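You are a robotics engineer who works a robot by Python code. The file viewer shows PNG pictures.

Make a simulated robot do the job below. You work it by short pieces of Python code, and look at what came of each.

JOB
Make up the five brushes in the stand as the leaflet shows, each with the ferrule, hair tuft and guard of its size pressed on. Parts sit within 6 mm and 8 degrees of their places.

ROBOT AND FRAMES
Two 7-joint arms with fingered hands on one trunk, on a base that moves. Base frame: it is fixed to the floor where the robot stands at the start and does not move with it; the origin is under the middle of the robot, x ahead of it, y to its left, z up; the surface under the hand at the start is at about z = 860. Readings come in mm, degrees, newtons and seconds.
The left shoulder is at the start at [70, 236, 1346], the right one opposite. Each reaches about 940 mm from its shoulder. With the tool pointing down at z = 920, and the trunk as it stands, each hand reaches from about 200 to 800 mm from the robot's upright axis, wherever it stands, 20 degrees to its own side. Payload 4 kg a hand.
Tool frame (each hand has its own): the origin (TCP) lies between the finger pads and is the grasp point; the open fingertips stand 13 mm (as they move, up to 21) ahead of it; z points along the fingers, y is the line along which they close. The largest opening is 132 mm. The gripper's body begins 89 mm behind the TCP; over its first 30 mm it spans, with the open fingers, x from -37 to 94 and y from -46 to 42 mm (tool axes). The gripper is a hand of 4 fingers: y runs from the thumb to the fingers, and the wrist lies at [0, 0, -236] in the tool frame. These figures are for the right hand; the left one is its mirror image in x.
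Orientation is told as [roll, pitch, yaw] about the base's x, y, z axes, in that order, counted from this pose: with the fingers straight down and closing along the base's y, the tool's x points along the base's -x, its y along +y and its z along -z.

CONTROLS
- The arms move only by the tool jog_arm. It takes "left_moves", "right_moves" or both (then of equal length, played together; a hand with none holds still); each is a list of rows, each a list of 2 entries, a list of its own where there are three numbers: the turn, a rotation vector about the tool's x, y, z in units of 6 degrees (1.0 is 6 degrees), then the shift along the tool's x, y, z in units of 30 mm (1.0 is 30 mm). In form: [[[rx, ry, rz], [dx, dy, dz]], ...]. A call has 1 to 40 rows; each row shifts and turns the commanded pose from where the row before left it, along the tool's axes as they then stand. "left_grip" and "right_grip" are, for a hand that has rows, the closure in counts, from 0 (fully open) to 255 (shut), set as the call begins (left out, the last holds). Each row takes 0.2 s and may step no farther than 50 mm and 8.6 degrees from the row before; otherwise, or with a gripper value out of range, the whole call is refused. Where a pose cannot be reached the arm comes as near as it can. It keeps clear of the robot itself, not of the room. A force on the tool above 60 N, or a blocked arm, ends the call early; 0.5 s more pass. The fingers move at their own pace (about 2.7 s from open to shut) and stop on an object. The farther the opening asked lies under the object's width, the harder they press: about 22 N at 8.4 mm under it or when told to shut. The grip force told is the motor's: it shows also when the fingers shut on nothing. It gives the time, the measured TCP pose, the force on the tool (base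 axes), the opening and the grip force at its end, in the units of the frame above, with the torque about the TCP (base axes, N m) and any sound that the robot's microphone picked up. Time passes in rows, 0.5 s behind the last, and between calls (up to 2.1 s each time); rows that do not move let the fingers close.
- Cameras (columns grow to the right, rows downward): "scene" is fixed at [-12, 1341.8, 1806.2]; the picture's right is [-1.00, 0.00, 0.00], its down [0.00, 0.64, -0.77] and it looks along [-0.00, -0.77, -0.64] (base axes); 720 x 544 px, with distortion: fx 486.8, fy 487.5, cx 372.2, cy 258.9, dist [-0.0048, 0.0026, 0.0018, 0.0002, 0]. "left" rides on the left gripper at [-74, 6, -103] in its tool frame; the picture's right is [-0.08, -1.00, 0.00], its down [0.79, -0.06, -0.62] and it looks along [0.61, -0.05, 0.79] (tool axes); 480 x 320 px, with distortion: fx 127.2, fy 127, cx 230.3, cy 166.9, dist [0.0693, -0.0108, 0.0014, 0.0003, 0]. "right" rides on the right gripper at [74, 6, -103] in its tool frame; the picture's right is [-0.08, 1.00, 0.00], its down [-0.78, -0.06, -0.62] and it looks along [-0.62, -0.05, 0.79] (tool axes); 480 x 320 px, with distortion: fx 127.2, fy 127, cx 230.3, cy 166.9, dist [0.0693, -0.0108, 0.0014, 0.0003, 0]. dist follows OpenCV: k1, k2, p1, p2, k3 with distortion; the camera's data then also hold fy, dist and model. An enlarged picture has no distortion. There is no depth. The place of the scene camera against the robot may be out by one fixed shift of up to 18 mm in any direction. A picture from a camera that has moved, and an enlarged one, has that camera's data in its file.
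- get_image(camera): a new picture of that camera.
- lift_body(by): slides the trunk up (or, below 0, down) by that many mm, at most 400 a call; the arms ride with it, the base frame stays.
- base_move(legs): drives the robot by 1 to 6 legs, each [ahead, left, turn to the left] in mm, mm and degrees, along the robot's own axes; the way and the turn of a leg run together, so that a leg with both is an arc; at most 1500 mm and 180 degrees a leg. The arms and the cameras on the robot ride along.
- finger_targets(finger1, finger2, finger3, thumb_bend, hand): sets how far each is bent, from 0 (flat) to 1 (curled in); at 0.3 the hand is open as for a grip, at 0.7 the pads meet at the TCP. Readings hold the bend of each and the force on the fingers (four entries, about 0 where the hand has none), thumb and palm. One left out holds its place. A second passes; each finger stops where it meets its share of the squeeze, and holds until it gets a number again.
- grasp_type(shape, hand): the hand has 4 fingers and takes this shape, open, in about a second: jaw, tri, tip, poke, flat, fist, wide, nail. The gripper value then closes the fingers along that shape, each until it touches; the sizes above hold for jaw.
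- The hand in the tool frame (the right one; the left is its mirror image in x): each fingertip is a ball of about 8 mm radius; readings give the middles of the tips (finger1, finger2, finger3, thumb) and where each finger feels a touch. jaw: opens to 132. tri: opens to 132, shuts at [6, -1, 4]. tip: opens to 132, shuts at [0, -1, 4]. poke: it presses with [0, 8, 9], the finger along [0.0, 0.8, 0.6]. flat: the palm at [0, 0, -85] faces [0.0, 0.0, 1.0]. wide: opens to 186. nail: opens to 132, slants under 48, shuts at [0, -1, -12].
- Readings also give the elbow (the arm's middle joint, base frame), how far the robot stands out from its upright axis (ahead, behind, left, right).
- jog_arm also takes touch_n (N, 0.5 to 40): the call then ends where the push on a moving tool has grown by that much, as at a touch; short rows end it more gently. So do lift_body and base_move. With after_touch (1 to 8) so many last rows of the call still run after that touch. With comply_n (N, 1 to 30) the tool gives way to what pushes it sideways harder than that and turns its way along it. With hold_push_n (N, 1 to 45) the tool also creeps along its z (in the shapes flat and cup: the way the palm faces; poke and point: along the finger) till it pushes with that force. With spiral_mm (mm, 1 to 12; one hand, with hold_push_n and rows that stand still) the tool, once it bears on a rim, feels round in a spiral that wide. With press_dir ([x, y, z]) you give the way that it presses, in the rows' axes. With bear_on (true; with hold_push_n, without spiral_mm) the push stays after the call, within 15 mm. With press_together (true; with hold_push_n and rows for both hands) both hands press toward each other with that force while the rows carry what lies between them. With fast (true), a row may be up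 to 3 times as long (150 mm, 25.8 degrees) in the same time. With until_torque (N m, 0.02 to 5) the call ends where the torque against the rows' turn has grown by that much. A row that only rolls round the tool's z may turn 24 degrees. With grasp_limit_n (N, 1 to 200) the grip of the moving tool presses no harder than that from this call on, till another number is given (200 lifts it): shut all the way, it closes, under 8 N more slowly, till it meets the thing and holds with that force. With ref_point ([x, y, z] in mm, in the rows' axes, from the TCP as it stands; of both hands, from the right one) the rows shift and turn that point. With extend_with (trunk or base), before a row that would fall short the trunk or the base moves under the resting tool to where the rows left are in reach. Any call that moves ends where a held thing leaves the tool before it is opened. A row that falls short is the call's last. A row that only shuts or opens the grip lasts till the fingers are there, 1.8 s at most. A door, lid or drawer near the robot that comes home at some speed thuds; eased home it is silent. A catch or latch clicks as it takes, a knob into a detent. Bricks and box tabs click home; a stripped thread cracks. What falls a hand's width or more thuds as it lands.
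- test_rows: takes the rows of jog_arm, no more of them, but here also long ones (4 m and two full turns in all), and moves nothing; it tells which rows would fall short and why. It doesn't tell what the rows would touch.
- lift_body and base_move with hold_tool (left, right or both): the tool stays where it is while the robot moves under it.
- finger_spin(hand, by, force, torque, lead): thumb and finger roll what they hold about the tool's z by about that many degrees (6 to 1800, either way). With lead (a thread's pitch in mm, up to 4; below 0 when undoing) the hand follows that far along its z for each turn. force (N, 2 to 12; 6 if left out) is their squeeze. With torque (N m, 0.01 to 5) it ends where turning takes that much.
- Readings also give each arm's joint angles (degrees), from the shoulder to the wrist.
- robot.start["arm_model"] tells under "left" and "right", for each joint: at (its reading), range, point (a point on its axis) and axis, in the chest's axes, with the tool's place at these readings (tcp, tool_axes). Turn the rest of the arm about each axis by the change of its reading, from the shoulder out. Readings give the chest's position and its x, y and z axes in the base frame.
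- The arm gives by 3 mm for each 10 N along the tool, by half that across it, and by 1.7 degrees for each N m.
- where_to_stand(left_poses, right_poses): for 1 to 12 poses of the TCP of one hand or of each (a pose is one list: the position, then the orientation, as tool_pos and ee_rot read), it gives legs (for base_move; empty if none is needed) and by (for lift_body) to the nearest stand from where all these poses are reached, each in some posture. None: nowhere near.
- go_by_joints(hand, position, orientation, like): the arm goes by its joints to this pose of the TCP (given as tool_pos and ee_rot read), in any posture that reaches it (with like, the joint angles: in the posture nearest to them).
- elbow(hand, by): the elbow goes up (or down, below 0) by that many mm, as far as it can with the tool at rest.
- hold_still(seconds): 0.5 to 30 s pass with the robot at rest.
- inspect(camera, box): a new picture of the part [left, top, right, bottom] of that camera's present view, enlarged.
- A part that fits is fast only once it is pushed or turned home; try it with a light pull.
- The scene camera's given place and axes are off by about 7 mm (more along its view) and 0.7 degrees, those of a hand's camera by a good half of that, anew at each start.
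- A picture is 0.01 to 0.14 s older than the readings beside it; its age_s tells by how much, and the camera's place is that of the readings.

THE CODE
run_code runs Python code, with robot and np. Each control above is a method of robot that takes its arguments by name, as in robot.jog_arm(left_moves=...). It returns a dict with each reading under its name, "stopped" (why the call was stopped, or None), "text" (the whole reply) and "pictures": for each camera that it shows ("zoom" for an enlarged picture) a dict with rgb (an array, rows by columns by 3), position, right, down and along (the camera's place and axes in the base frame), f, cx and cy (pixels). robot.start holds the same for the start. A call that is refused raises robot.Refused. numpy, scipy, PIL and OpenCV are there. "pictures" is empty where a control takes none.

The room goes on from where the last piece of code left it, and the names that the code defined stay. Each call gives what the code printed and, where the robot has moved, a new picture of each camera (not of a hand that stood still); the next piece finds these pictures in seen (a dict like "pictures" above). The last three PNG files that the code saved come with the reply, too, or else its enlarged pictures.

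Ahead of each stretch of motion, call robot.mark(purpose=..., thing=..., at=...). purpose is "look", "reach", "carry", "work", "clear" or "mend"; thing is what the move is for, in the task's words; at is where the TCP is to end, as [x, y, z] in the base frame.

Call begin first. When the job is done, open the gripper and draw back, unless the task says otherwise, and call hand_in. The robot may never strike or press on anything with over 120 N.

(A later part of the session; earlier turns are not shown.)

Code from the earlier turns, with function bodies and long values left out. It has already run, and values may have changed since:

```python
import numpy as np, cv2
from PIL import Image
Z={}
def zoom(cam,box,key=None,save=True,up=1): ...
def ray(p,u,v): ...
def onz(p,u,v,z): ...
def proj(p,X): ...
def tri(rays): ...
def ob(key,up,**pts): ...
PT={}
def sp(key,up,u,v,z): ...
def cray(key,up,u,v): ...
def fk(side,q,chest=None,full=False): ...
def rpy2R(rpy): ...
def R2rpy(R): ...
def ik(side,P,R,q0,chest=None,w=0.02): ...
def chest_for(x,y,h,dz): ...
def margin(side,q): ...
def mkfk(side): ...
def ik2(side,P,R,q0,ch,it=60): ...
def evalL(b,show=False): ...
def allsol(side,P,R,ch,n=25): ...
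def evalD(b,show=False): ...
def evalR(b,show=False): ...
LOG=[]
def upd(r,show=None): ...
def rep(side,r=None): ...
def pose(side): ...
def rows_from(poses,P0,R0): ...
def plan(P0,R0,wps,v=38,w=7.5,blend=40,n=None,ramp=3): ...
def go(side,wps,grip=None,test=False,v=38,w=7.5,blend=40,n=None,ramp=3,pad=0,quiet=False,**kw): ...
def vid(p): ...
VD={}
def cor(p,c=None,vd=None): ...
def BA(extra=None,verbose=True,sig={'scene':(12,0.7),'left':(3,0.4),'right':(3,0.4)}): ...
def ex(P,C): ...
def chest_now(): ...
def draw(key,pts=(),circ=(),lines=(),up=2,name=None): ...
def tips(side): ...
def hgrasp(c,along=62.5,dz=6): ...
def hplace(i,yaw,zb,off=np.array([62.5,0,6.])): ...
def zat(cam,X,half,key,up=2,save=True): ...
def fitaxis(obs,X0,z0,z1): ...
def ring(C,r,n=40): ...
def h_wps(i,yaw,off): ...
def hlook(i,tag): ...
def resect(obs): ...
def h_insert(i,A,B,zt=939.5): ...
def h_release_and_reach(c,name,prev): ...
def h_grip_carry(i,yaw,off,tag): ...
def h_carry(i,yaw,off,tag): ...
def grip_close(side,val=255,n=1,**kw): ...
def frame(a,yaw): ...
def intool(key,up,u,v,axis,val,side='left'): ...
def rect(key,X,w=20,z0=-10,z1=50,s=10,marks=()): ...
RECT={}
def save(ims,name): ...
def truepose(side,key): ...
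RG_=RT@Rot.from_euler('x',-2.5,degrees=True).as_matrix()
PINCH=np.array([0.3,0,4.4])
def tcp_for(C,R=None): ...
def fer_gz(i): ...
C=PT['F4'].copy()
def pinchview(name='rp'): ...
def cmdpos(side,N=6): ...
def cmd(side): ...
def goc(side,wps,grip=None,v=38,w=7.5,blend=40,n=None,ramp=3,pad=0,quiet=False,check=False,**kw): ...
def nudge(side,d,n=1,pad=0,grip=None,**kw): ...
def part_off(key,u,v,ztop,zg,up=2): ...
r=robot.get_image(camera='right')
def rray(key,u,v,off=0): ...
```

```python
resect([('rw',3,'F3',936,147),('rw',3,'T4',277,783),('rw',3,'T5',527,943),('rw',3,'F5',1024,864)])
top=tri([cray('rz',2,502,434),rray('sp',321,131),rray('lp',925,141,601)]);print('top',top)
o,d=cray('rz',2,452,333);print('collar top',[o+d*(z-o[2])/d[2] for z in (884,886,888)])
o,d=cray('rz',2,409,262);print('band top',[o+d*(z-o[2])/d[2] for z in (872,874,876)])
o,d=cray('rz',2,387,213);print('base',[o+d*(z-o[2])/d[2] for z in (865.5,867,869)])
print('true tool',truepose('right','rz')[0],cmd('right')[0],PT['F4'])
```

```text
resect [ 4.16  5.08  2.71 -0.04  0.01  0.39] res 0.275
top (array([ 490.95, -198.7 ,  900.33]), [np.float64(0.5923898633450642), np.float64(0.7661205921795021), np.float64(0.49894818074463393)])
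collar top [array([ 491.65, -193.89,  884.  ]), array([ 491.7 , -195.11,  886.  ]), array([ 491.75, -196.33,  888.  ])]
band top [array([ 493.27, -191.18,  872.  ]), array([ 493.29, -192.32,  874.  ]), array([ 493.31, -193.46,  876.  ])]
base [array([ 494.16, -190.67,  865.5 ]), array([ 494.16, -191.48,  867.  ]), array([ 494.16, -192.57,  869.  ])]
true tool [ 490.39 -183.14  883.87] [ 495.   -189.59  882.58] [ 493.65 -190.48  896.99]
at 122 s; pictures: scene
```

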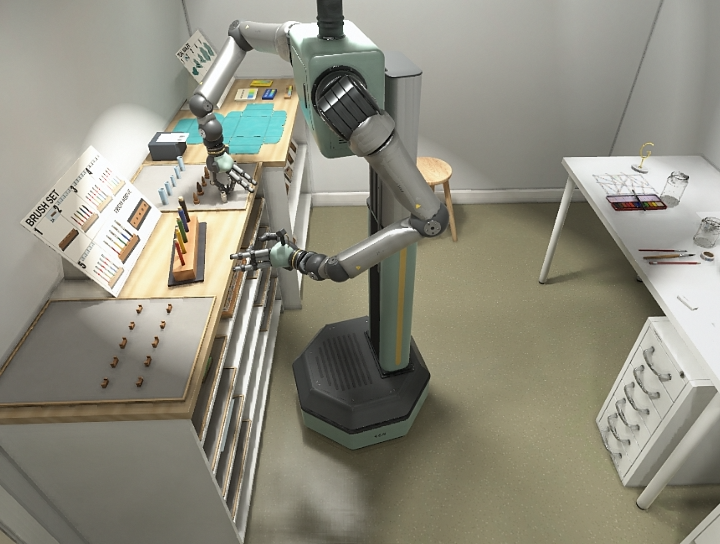

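```python
VD.pop(vid(Z['rz']),None)
robot.mark(purpose='mend',thing='ferrule for the red brush',at=pose('right')[0].tolist())
r=nudge('right',[0,-1,0],n=3,pad=2,grip=205)
pinchview()
zat('scene',np.array([590,-250,890.]),190,'s27a',up=2)
zat('left',np.array([560,-230,890.]),130,'l27a',up=3)
```

```text
t=124.3 right pos [492.7, -191.7, 883.4] rot [2.6, -0.1, 90.0] F [-0.6, 0.5, 0.0] T [-0.04, 0.0, 0.0] gap 26.3 grip 0.1
    q [84.4, 66.5, -122.2, 108.4, -56.3, -11.1, -35.5] elbow [391.2, -388.2, 1361.6] tips [[22.6, 100.7, -10.8], [-0.1, 21.4, 4.5], [-23.6, 103.2, -11.9], [-0.4, -23.7, 3.8]] ff [0.1, 0.1, 0.0, 0.0, 0.0, 0.1]
    touch None
at 124 s; pictures: scene, right, left, rp.png, s27a.png, l27a.png
```

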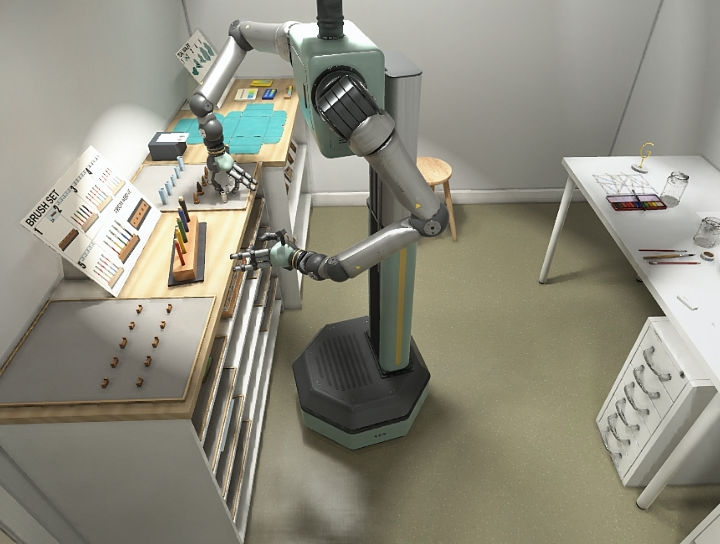

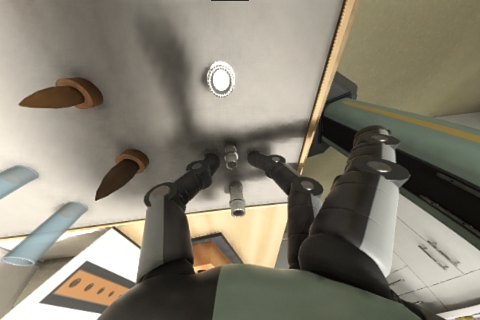

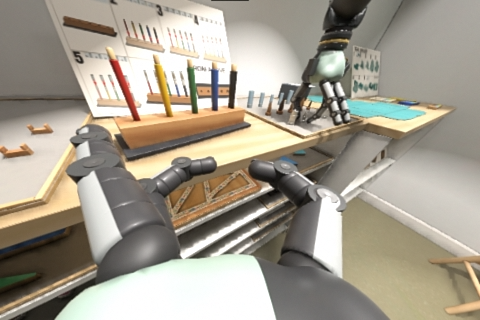

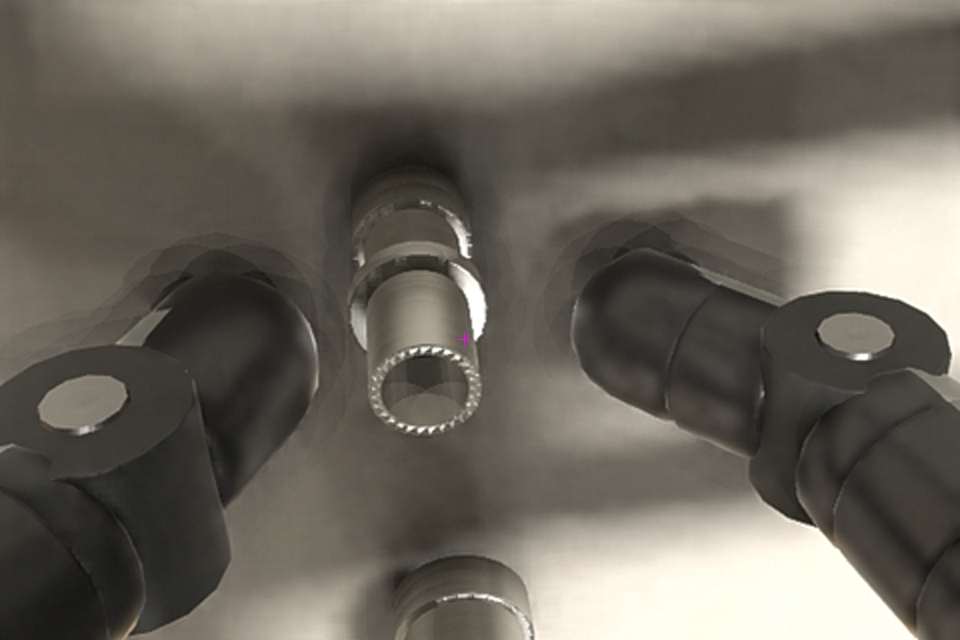

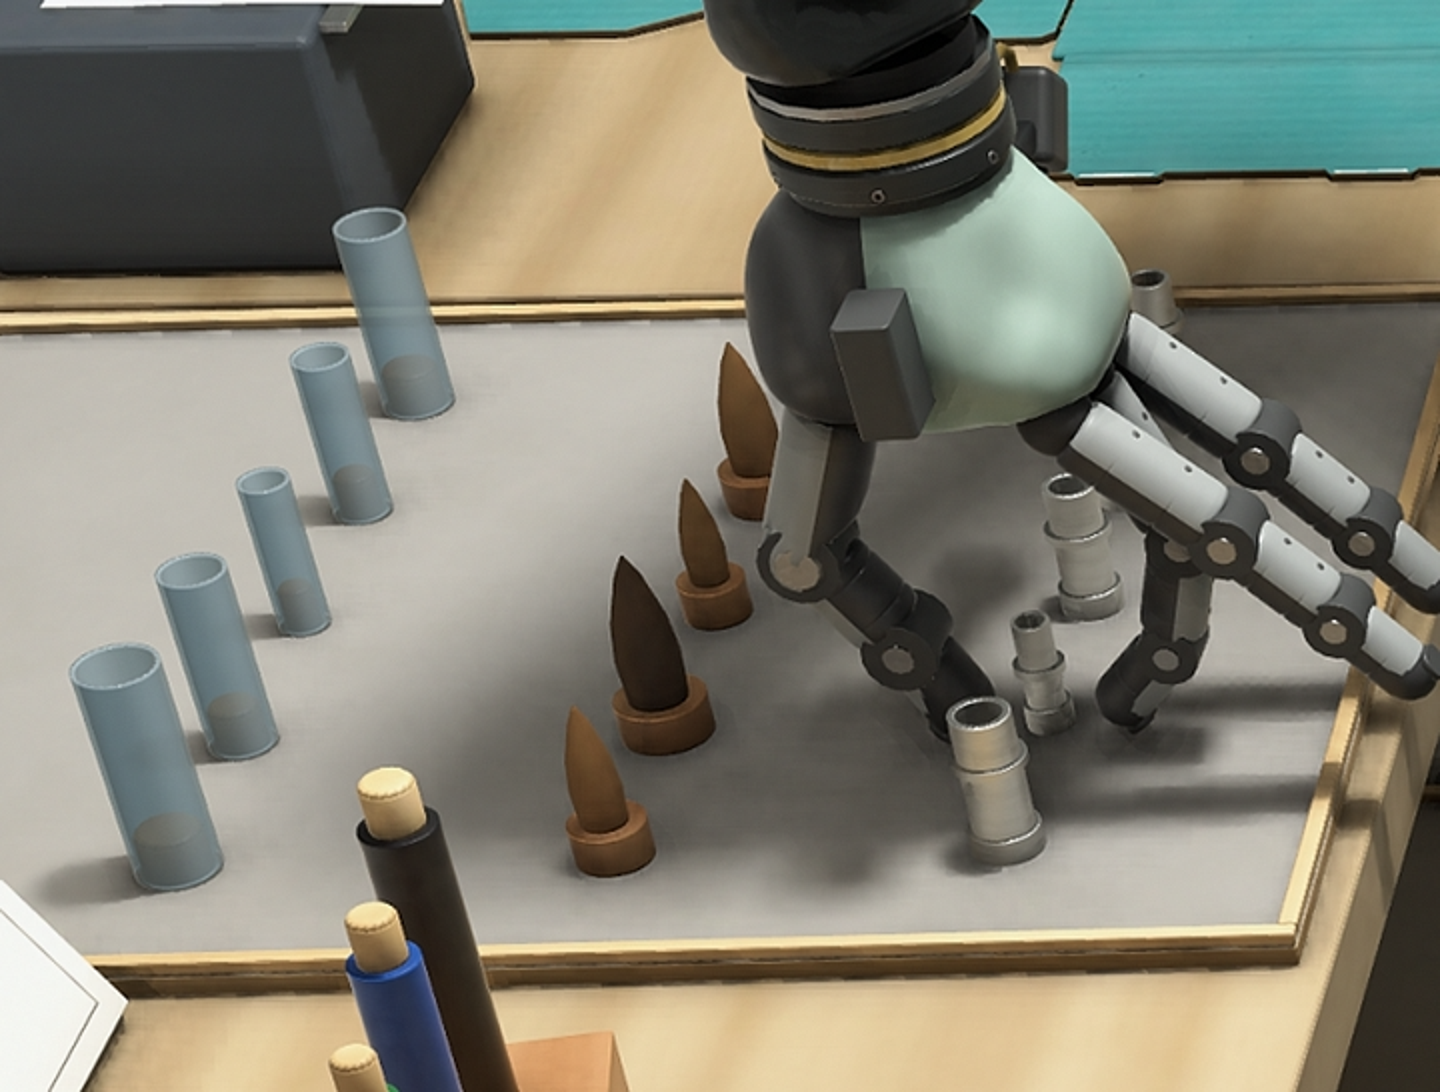

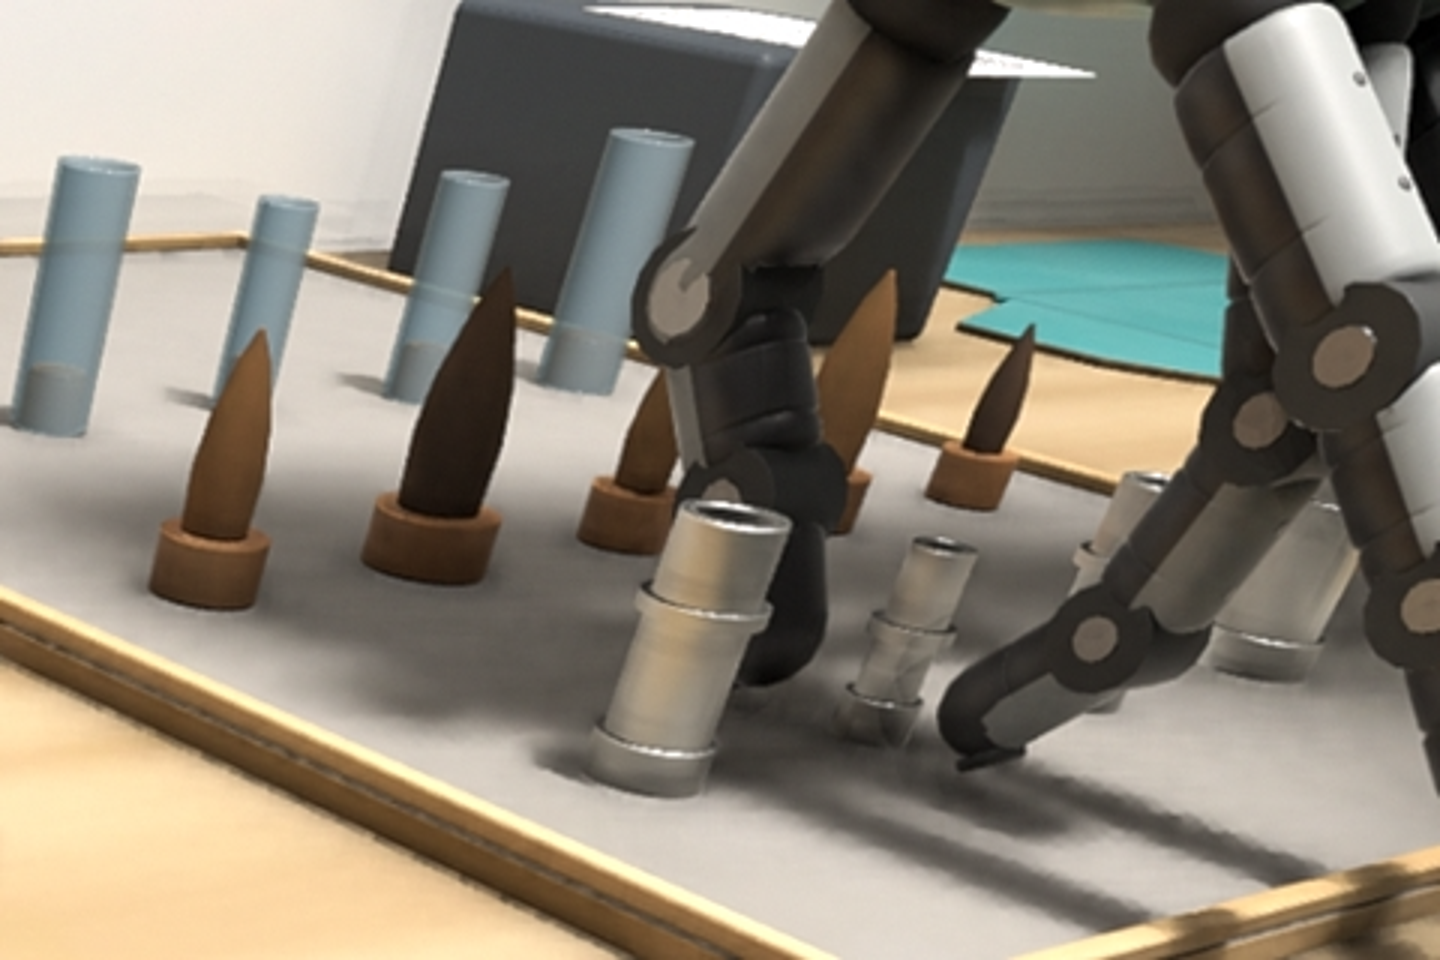

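```python
TRAY=[n for n in PT if n[0] in 'FTG' and len(n)==2]
def fit_tray(obs):
    a=np.array([PT[n][:2] for n,_ in obs]);b=np.array([X[:2] for _,X in obs]);ca,cb=a.mean(0),b.mean(0)
    A=a-ca;B=b-cb;th=np.arctan2((A[:,0]*B[:,1]-A[:,1]*B[:,0]).sum(),(A*B).sum());Q=np.array([[np.cos(th),-np.sin(th)],[np.sin(th),np.cos(th)]])
    print('tray shift',cb-ca,'turn',np.degrees(th).round(2),'res',np.abs(A@Q.T-B).max().round(2))
    for n in TRAY: PT[n]=np.array([*(Q@(PT[n][:2]-ca)+cb),PT[n][2]])
o=dict(G1=(369,225),G2=(320,356),G3=(263,480),G4=(192,570),G5=(115,666),T2=(728,342),T3=(686,478),T4=(623,556),T5=(574,706),F5=(980,713),F4=(1030,621),F3=(1069,486),F1=(1150,279))
fit_tray([(n,sp('s27a',2,*uv,PT[n][2])) for n,uv in o.items()])
print({n:PT[n].round(1).tolist() for n in TRAY})
PUV=np.array([443.,343.]);PD=130.4
def pinchview(name='rp'):
    p=zoom('right',[200,125,275,190],name,save=False)
    im=cv2.resize(p['rgb'],None,fx=2,fy=2,interpolation=cv2.INTER_CUBIC)
    cv2.drawMarker(im,(int(PUV[0]),int(PUV[1])),(255,0,255),cv2.MARKER_CROSS,15,1)
    Image.fromarray(im).save(name+'.png')
def pinch_point(key='rp'):
    q=cor(Z[key],None,np.zeros(6));o,d=ray(q,*((PUV+.5)/2-.5));return q,o+d*PD
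def part_off(u,v,ztop,zg,key='rp'):
    """shift (base axes) that brings the pinch onto the part's axis at height zg; (u,v) is the part's top at ztop"""
    q,Pp=pinch_point(key);P,R=pose('right');Pc=cmd('right')[0]
    zp=0.7*Pc[2]+0.3*P[2]+(R@PINCH)[2]
    X=onz(q,(u+.5)/2-.5,(v+.5)/2-.5,Pp[2]+ztop-zp);d=X-Pp;d[2]=zg-zp
    print('offset',d,'cmd-read',Pc-P,'| by map',None);return d
d=part_off(425,389,PT['F4'][2],fer_gz(1))
C=PT['F4'].copy();C[2]=fer_gz(1);print('by map',tcp_for(C)-cmd('right')[0])
```

```text
tray shift [ 2.36 -6.56] turn 0.69 res 0.89
{'F1': [501.0, -378.1, 899.8], 'F2': [499.2, -318.2, 908.9], 'F3': [497.3, -258.4, 902.9], 'F4': [495.5, -198.4, 897.0], 'F5': [493.6, -138.8, 905.8], 'G1': [710.3, -371.1, 921.5], 'G2': [708.7, -311.4, 913.3], 'G3': [707.1, -251.9, 908.9], 'G4': [705.3, -191.9, 916.7], 'G5': [703.3, -132.0, 925.0], 'T3': [597.0, -255.0, 907.1], 'T4': [595.3, -195.2, 919.1], 'T5': [593.4, -135.9, 910.9], 'T1': [600.6, -374.6, 903.0], 'T2': [598.3, -314.3, 916.0]}
offset [ 2.33 -7.85 -0.16] cmd-read [ 2.11  0.71 -0.22] | by map None
by map [ 0.87 -7.11 -0.09]
at 124 s; pictures: scene
```

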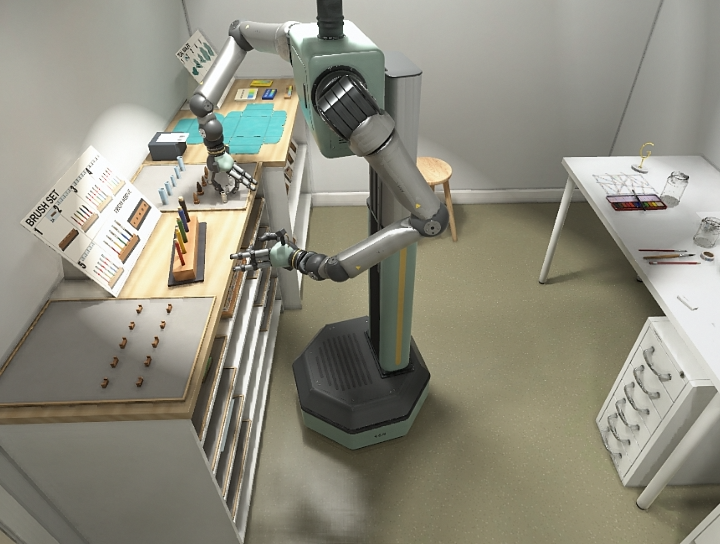

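```python
robot.mark(purpose='mend',thing='ferrule for the red brush',at=(pose('right')[0]+d).tolist())
r=nudge('right',d+[0,-0.2,0],n=3,grip=218,grasp_limit_n=3)
pinchview()
zat('scene',C+[0,0,10],55,'sp',save=False);zat('left',C+[0,0,10],55,'lp',save=False)
save([rect('sp',C,30,-22,35),rect('lp',C,30,-22,35)],'side')
```

```text
t=125.4 right pos [497.9, -198.6, 882.6] rot [2.7, 0.0, 89.9] F [0.5, -0.2, -0.5] T [0.0, -0.03, 0.0] gap 20.3 grip 0.0
    q [84.6, 67.3, -122.1, 107.6, -56.2, -10.4, -37.0] elbow [389.6, -389.1, 1360.9] tips [[23.2, 97.8, -8.3], [1.0, 15.4, 4.1], [-22.1, 101.2, -11.6], [0.5, -17.9, 3.0]] ff [0.0, 0.1, 0.0, 0.1, 0.1, 0.0]
    touch None
at 125 s; pictures: scene, right, rp.png, side.png
```

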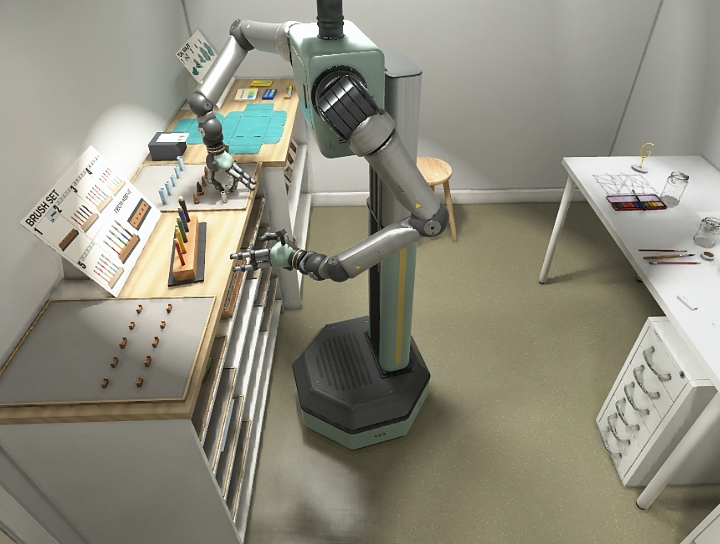

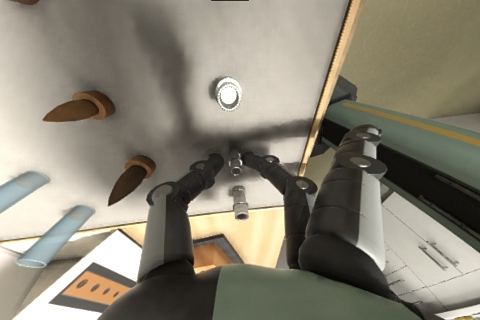

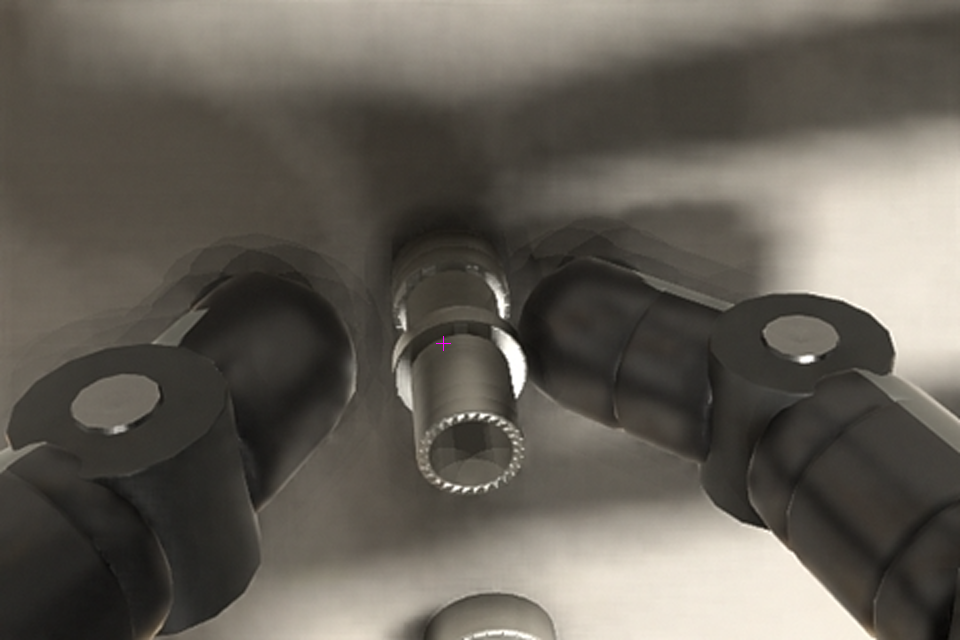

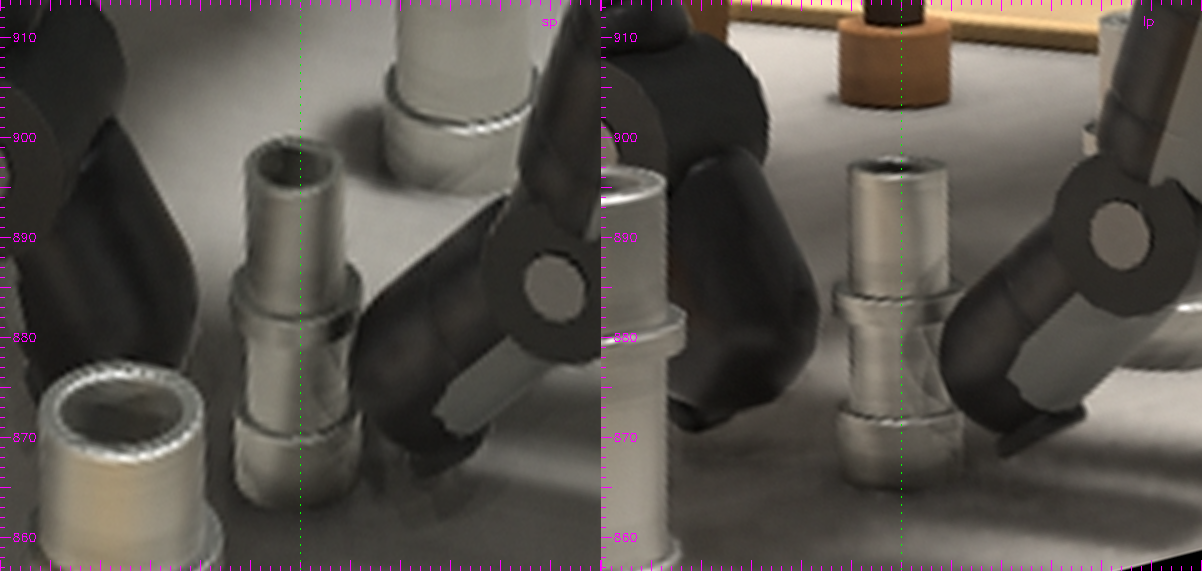

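```python
r=nudge('right',[-1.2,-1.2,0],n=1,pad=5,grip=255,grasp_limit_n=3)
print(r.get('right_mean force'))
pinchview()
```

```text
t=127.2 right pos [496.8, -199.4, 883.7] rot [2.7, 0.0, 89.9] F [-1.1, 0.7, -0.4] T [-0.02, 0.04, 0.03] gap 4.7 grip 3.2
    q [84.6, 67.6, -122.1, 107.8, -56.4, -10.5, -37.0] elbow [385.3, -390.7, 1364.3] tips [[23.4, 93.2, -4.8], [0.0, 10.0, 5.9], [-22.5, 92.4, -3.3], [0.2, -13.5, 3.8]] ff [0.0, 4.1, 0.0, 0.0, 2.9, 0.0]
    touch [None, [0.4, 6.2, 5.1], None, [0.7, -5.5, 2.2]]
[-0.71, -0.09, 0.02]
at 127 s; pictures: scene, right, rp.png
```

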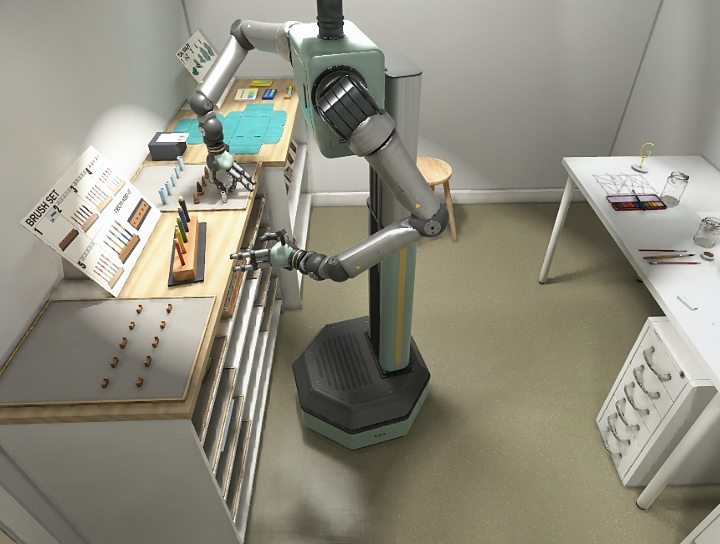

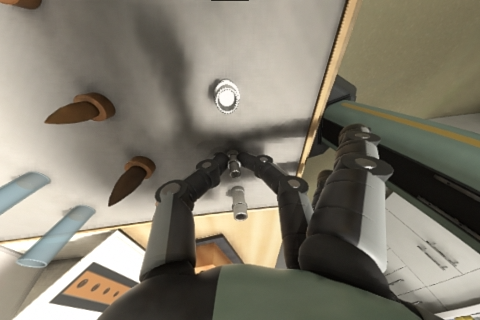

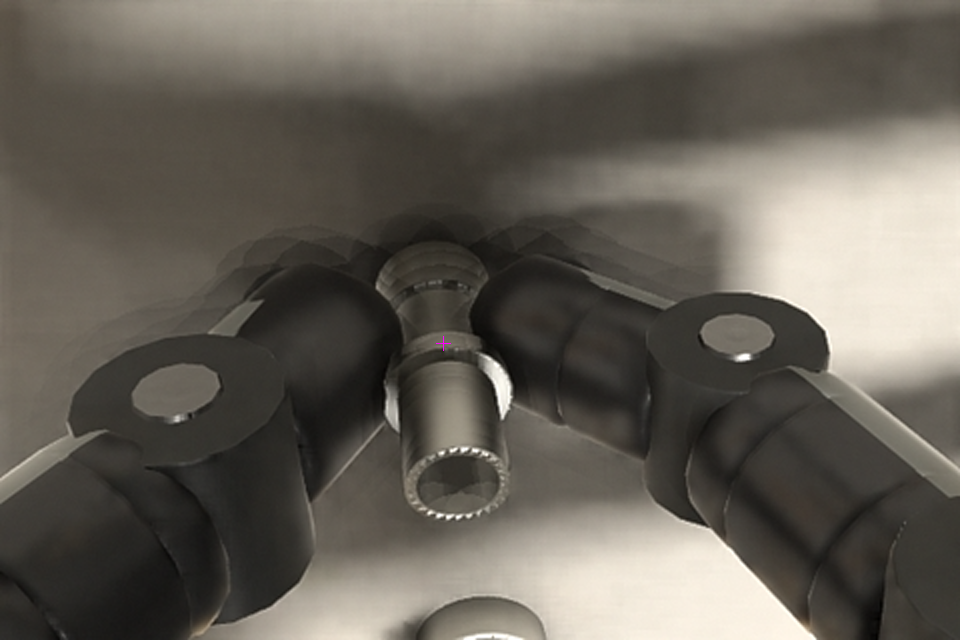

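```python
r=upd(robot.hold_still(seconds=1.0),'right');print(r.get('right_touch'),r.get('right_mean force'))
pinchview()
```

```text
t=128.2 right pos [496.8, -199.4, 883.7] rot [2.7, 0.0, 89.9] F [-1.4, 0.1, -1.4] T [0.01, 0.01, -0.01] gap 4.7 grip 3.4
    q [84.6, 67.6, -122.1, 107.8, -56.4, -10.5, -37.0] elbow [385.3, -390.7, 1364.3] tips [[22.8, 90.4, -4.7], [0.0, 10.0, 5.9], [-22.5, 91.4, -2.6], [0.2, -13.5, 3.8]] ff [0.1, 4.2, 0.0, 0.0, 3.0, 0.0]
[None, [-0.3, 5.2, 4.8], None, [-0.2, -5.7, 2.2]] [-1.14, -0.2, -0.25]
at 128 s; pictures: scene, rp.png
```

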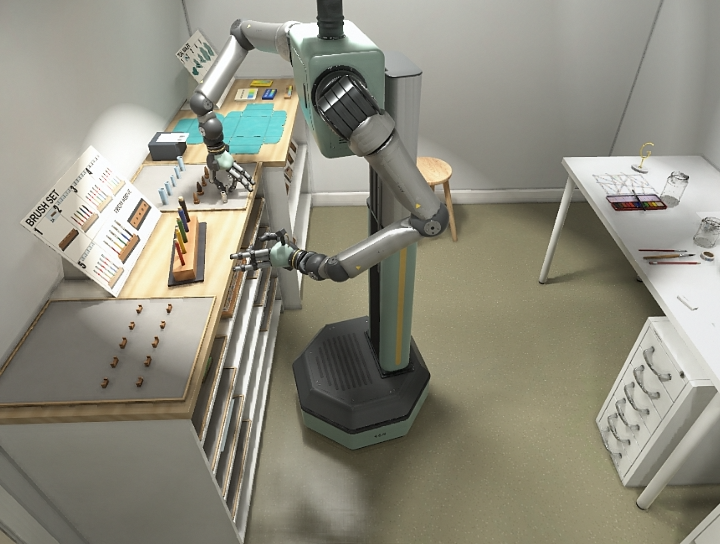

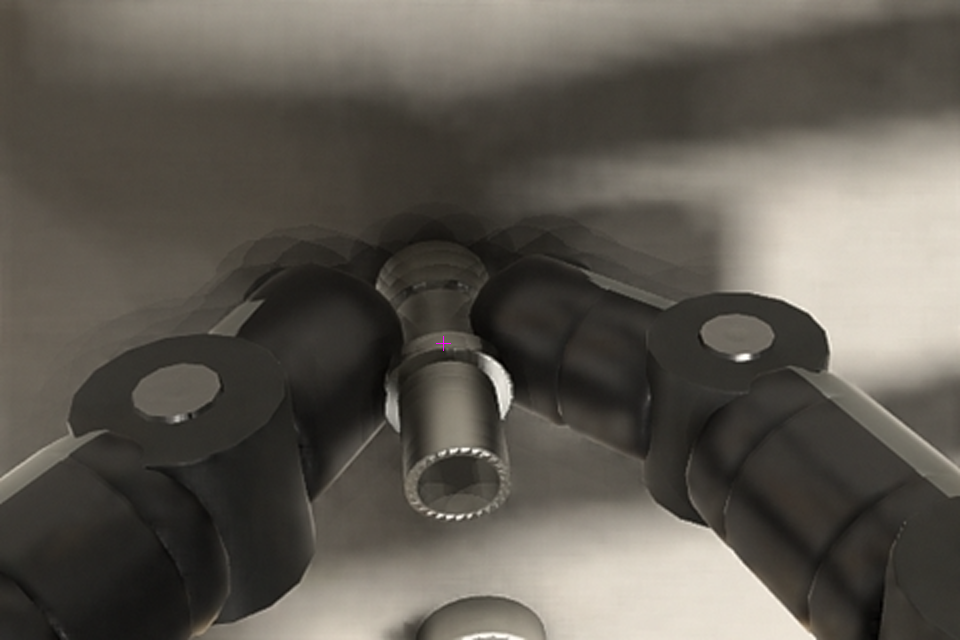

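```python
robot.mark(purpose='carry',thing='ferrule for the red brush',at=(pose('right')[0]+[0,0,24]).tolist())
r=nudge('right',[0,0,24],n=4)
pinchview('rp')
C2=C+[0,0,24]
zat('scene',C2,55,'sp',save=False);zat('left',C2,55,'lp',save=False)
save([rect('sp',C2,30,-42,25),rect('lp',C2,30,-42,25)],'side')
```

```text
t=129.3 right pos [496.6, -199.8, 907.2] rot [2.6, -0.1, 89.9] F [-1.2, -0.5, -0.8] T [0.0, -0.02, 0.0] gap 4.5 grip 3.1
    q [87.2, 69.5, -120.7, 110.5, -60.2, -9.9, -36.0] elbow [376.4, -399.9, 1372.2] tips [[22.8, 90.4, -4.7], [0.0, 10.0, 5.9], [-22.5, 91.4, -2.6], [0.2, -13.5, 3.8]] ff [0.0, 3.7, 0.1, 0.1, 3.6, 0.0]
    touch [None, [0.2, 4.3, 4.4], None, [0.0, -6.2, 3.4]]
at 129 s; pictures: scene, right, left, rp.png, side.png
```

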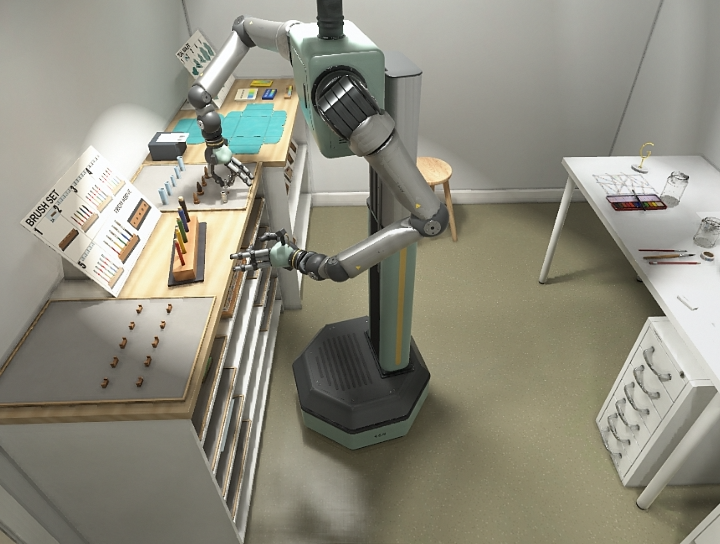

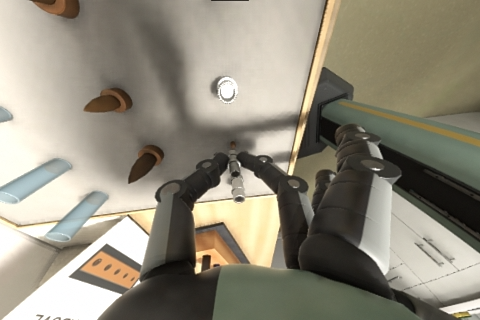

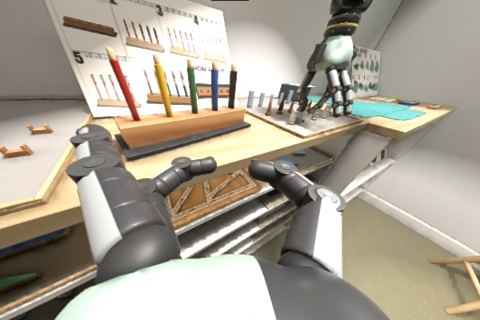

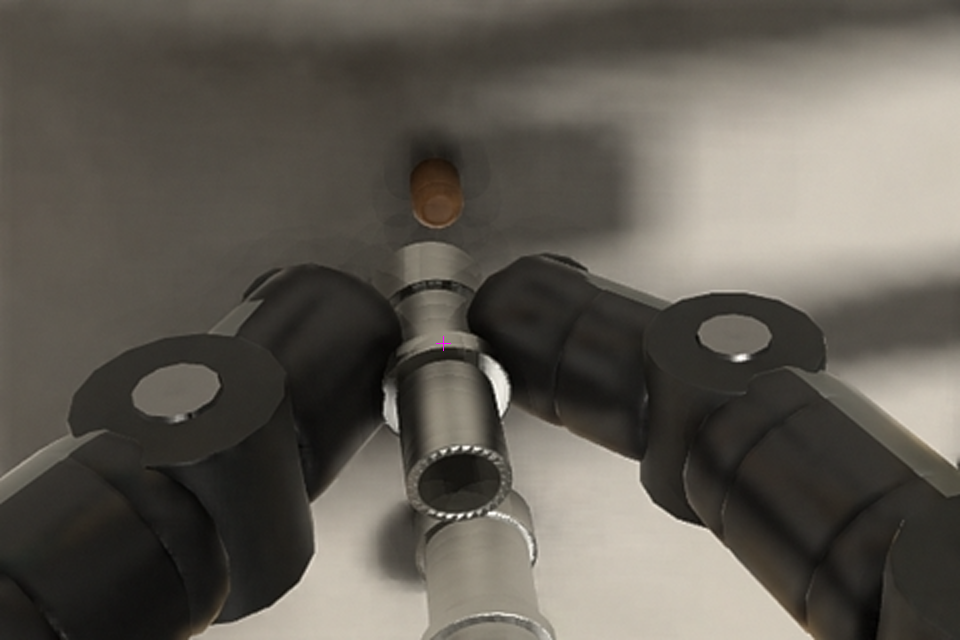

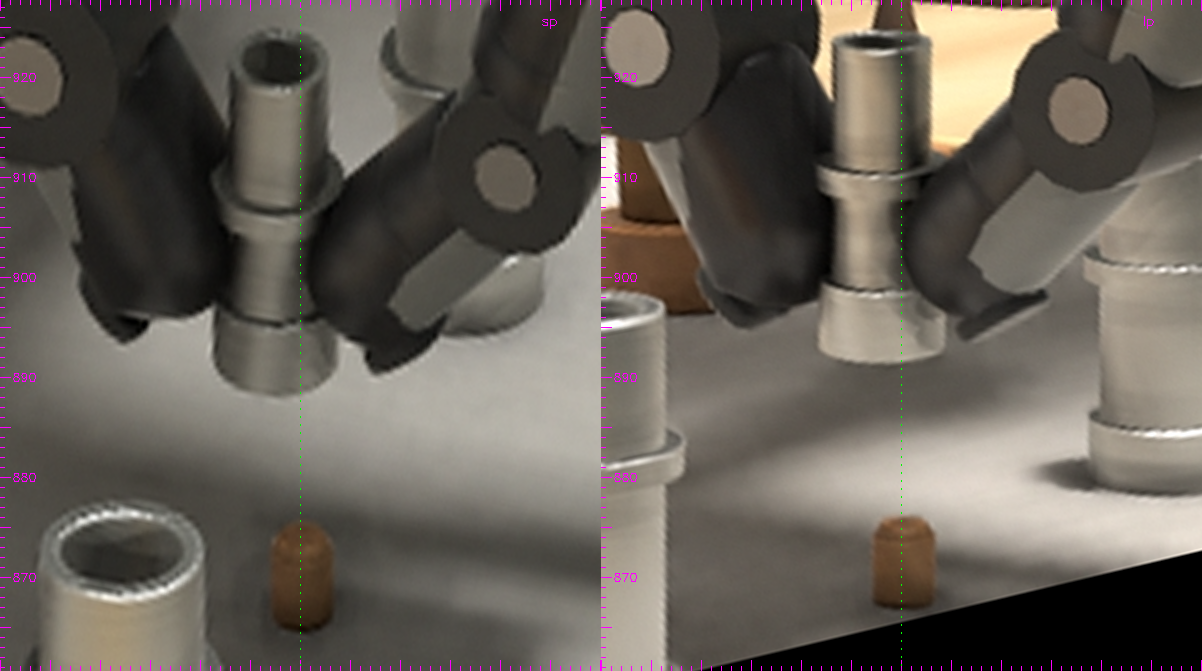

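```python
bt=tri([rray('sp',276,357),rray('lp',879,352,601)]);print(bt);Pc=cmd('right')[0];print(Pc,bt[0]-Pc)
def carry_to(i,offb,zb,zc=1032,thing='',v=42):
    """offb: part's lower end minus TCP (base axes); zb: height for the lower end"""
    Pc,R=cmd('right');K=PT['K%d'%i];T=np.array([K[0],K[1],zb])-offb
    zt=zc-offb[2]-16
    wps=[(Pc+[0,0,45],RG_),(np.array([min(Pc[0],T[0]),min(Pc[1]+110,-60),zt]),RG_),(np.array([T[0]-5,T[1]-25,max(zt,T[2]+10)]),RG_),(T,RG_)]
    robot.mark(purpose='carry',thing=thing,at=T.tolist())
    r=goc('right',wps,v=v,blend=[20,60,18],check=True,pad=1);print('T',T);return r
def jointview(i,zc,lo=-22,hi=38,w=22,name='side'):
    X=PT['K%d'%i].copy();X[2]=zc
    zat('scene',X+[0,0,(lo+hi)/2],55,'sp',save=False);zat('left',X+[0,0,(lo+hi)/2],55,'lp',save=False);zat('right',X+[0,0,(lo+hi)/4],42,'rq',save=False)
    save([rect('sp',X,w,lo,hi),rect('lp',X,w,lo,hi),rect('rq',X,w,lo,hi)],name)
r=carry_to(1,np.array([0.6,0.3,-15.3]),1001,thing='ferrule for the red brush')
pinchview();jointview(1,996)
```

```text
(array([ 497.47, -197.16,  892.42]), [np.float64(0.16039864590377698), np.float64(0.1603986459036612)])
[ 495.93 -199.83  907.02] [  1.54   2.67 -14.59]
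t=133.3 right pos [521.1, 252.1, 1017.8] rot [2.7, 0.1, 90.0] F [-0.7, -0.3, 0.4] T [-0.01, 0.07, -0.03] gap 4.9 grip 3.0
    q [95.4, 0.3, -111.2, 75.9, -70.6, 12.8, 2.3] elbow [480.2, -13.1, 1419.5] tips [[22.8, 90.4, -4.7], [0.0, 10.0, 5.9], [-22.5, 91.4, -2.6], [-0.4, -12.3, 3.0]] ff [0.0, 3.5, 0.0, 0.0, 3.4, 0.0]
T [ 519.77  252.98 1016.3 ]
at 133 s; pictures: scene, right, rp.png, side.png
```

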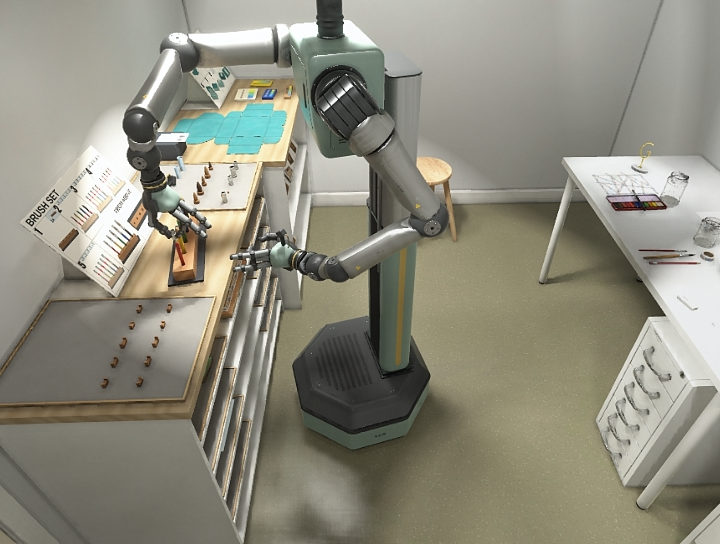

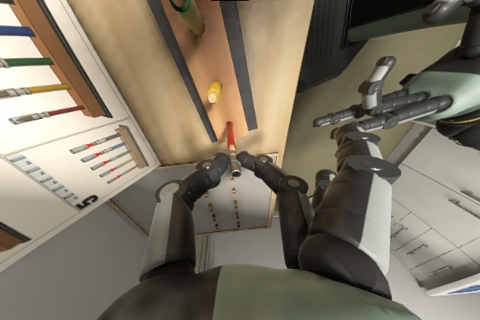

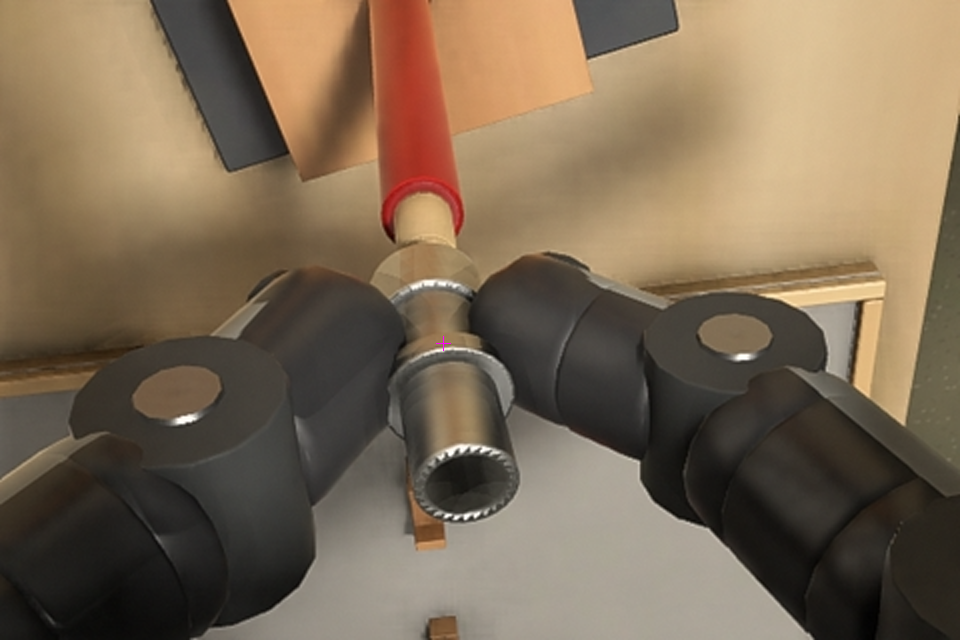

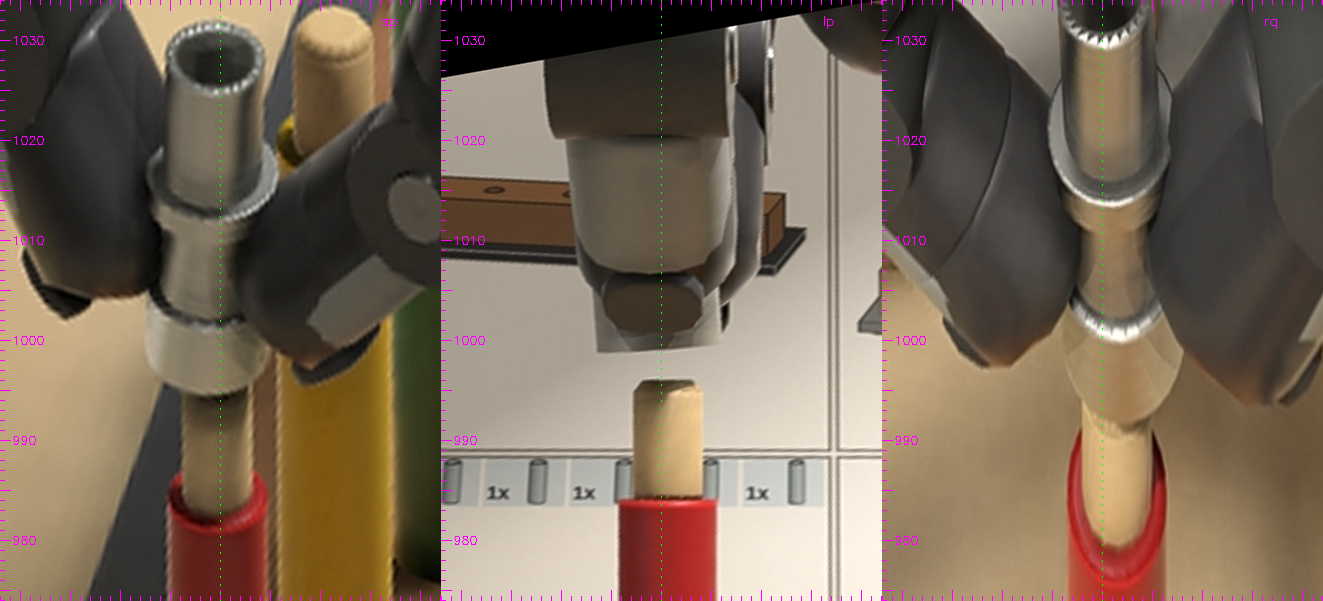

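```python
def relmove(side,steps,**kw):
    R=pose(side)[1];rows=[[[0,0,0],[float(x) for x in R.T@np.array(d,float)/30]] for d in steps]
    g=kw.pop('grip',None)
    if g is not None: kw[side+'_grip']=int(g)
    r=upd(robot.jog_arm(**{side+'_moves':rows},**kw),side);print('    touch',r.get(side+'_touch'),'meanF',r.get(side+'_mean force'),[l for l in r['text'].split('\n') if 'sound' in l.lower() or 'click' in l.lower() or 'heard' in l.lower()]);return r
robot.mark(purpose='work',thing='ferrule for the red brush',at=(cmd('right')[0]+[-.7,-1.1,-15]).tolist())
r=relmove('right',[[-.7,-1.1,0]]+[[0,0,-2]]*10,touch_n=3)
print(cmd('right')[0])
jointview(1,990)
```

```text
STOPPED: stopped in row 11 (right hand): the force on the tool changed by as much as was asked; the commanded pose now lies on the row's line, as far along as the tool got
t=136.0 right pos [520.3, 251.4, 1000.8] rot [2.7, 0.2, 90.0] F [-0.2, -0.3, -0.5] T [0.03, 0.0, 0.01] gap 5.5 grip 3.0
    q [93.8, 0.3, -111.8, 75.5, -69.6, 11.6, 2.0] elbow [479.1, -13.2, 1407.7] tips [[22.8, 90.4, -4.7], [0.0, 10.0, 5.9], [-22.5, 91.4, -2.6], [-0.4, -12.3, 3.0]] ff [0.1, 3.9, 0.1, 0.1, 3.6, 0.0]
    touch [None, [-0.2, 4.4, 5.9], None, [-0.2, -7.0, 2.6]] meanF None ['heard: snap']
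[ 518.47  251.97 1000.54]
at 136 s; pictures: scene, right, left, side.png
```

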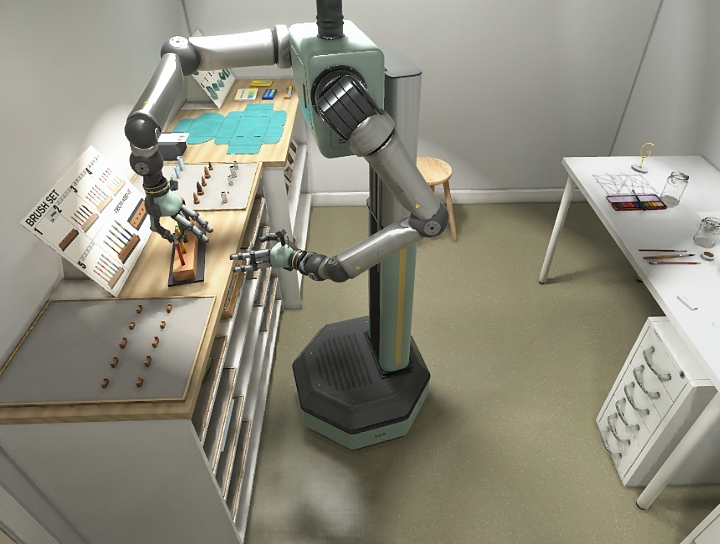

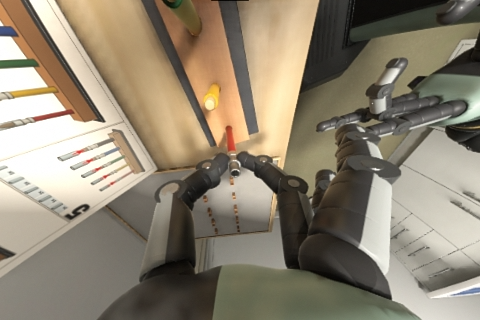

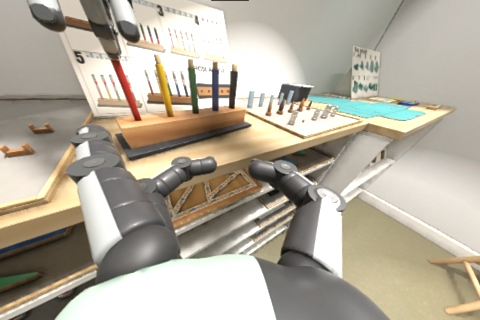

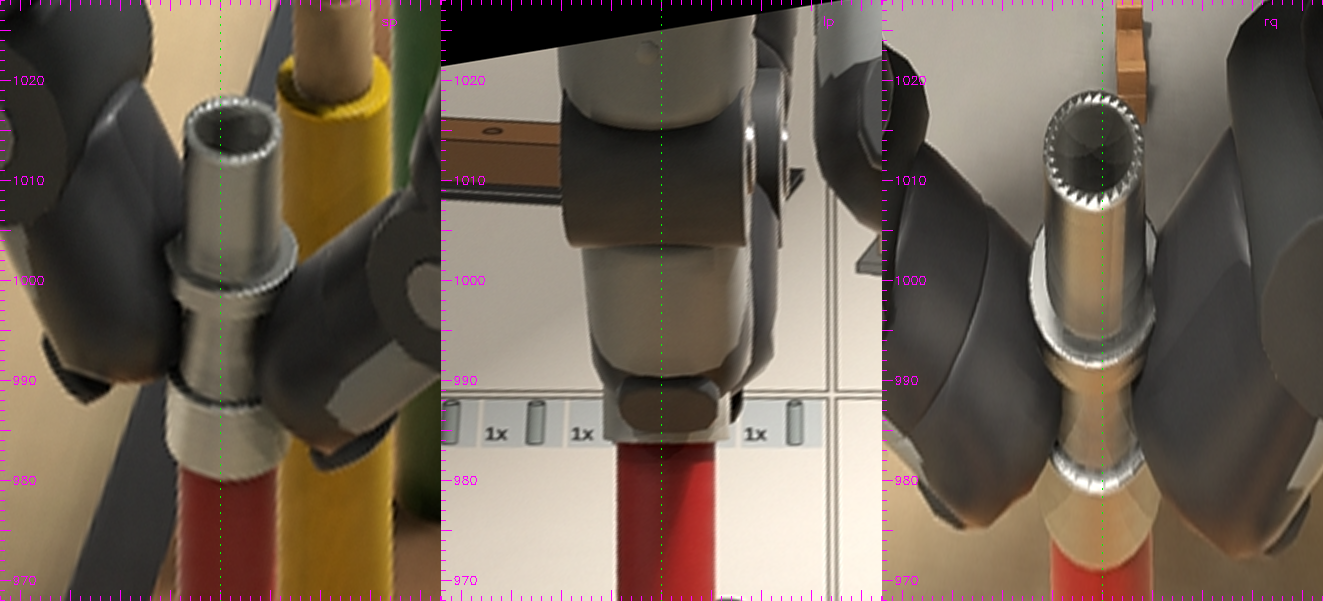

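```python
robot.mark(purpose='work',thing='ferrule for the red brush',at=(cmd('right')[0]+[0,0,4]).tolist())
r=relmove('right',[[0,0,2]]*2)
jointview(1,990,lo=-15,hi=32)
```

```text
t=136.7 right pos [517.5, 252.6, 1005.5] rot [2.6, 0.0, 90.1] F [-0.4, -0.3, -0.5] T [0.01, 0.04, 0.0] gap 5.2 grip 2.8
    q [94.2, 0.5, -111.5, 75.9, -69.9, 11.7, 2.2] elbow [477.5, -16.9, 1408.4] tips [[22.8, 90.4, -4.7], [0.0, 10.0, 5.9], [-22.5, 91.4, -2.6], [-0.4, -12.3, 3.0]] ff [0.0, 3.8, 0.0, 0.0, 3.6, 0.1]
    touch [None, [0.1, 4.1, 6.0], None, [0.2, -6.2, 2.8]] meanF None []
at 137 s; pictures: scene, right, left, side.png
```

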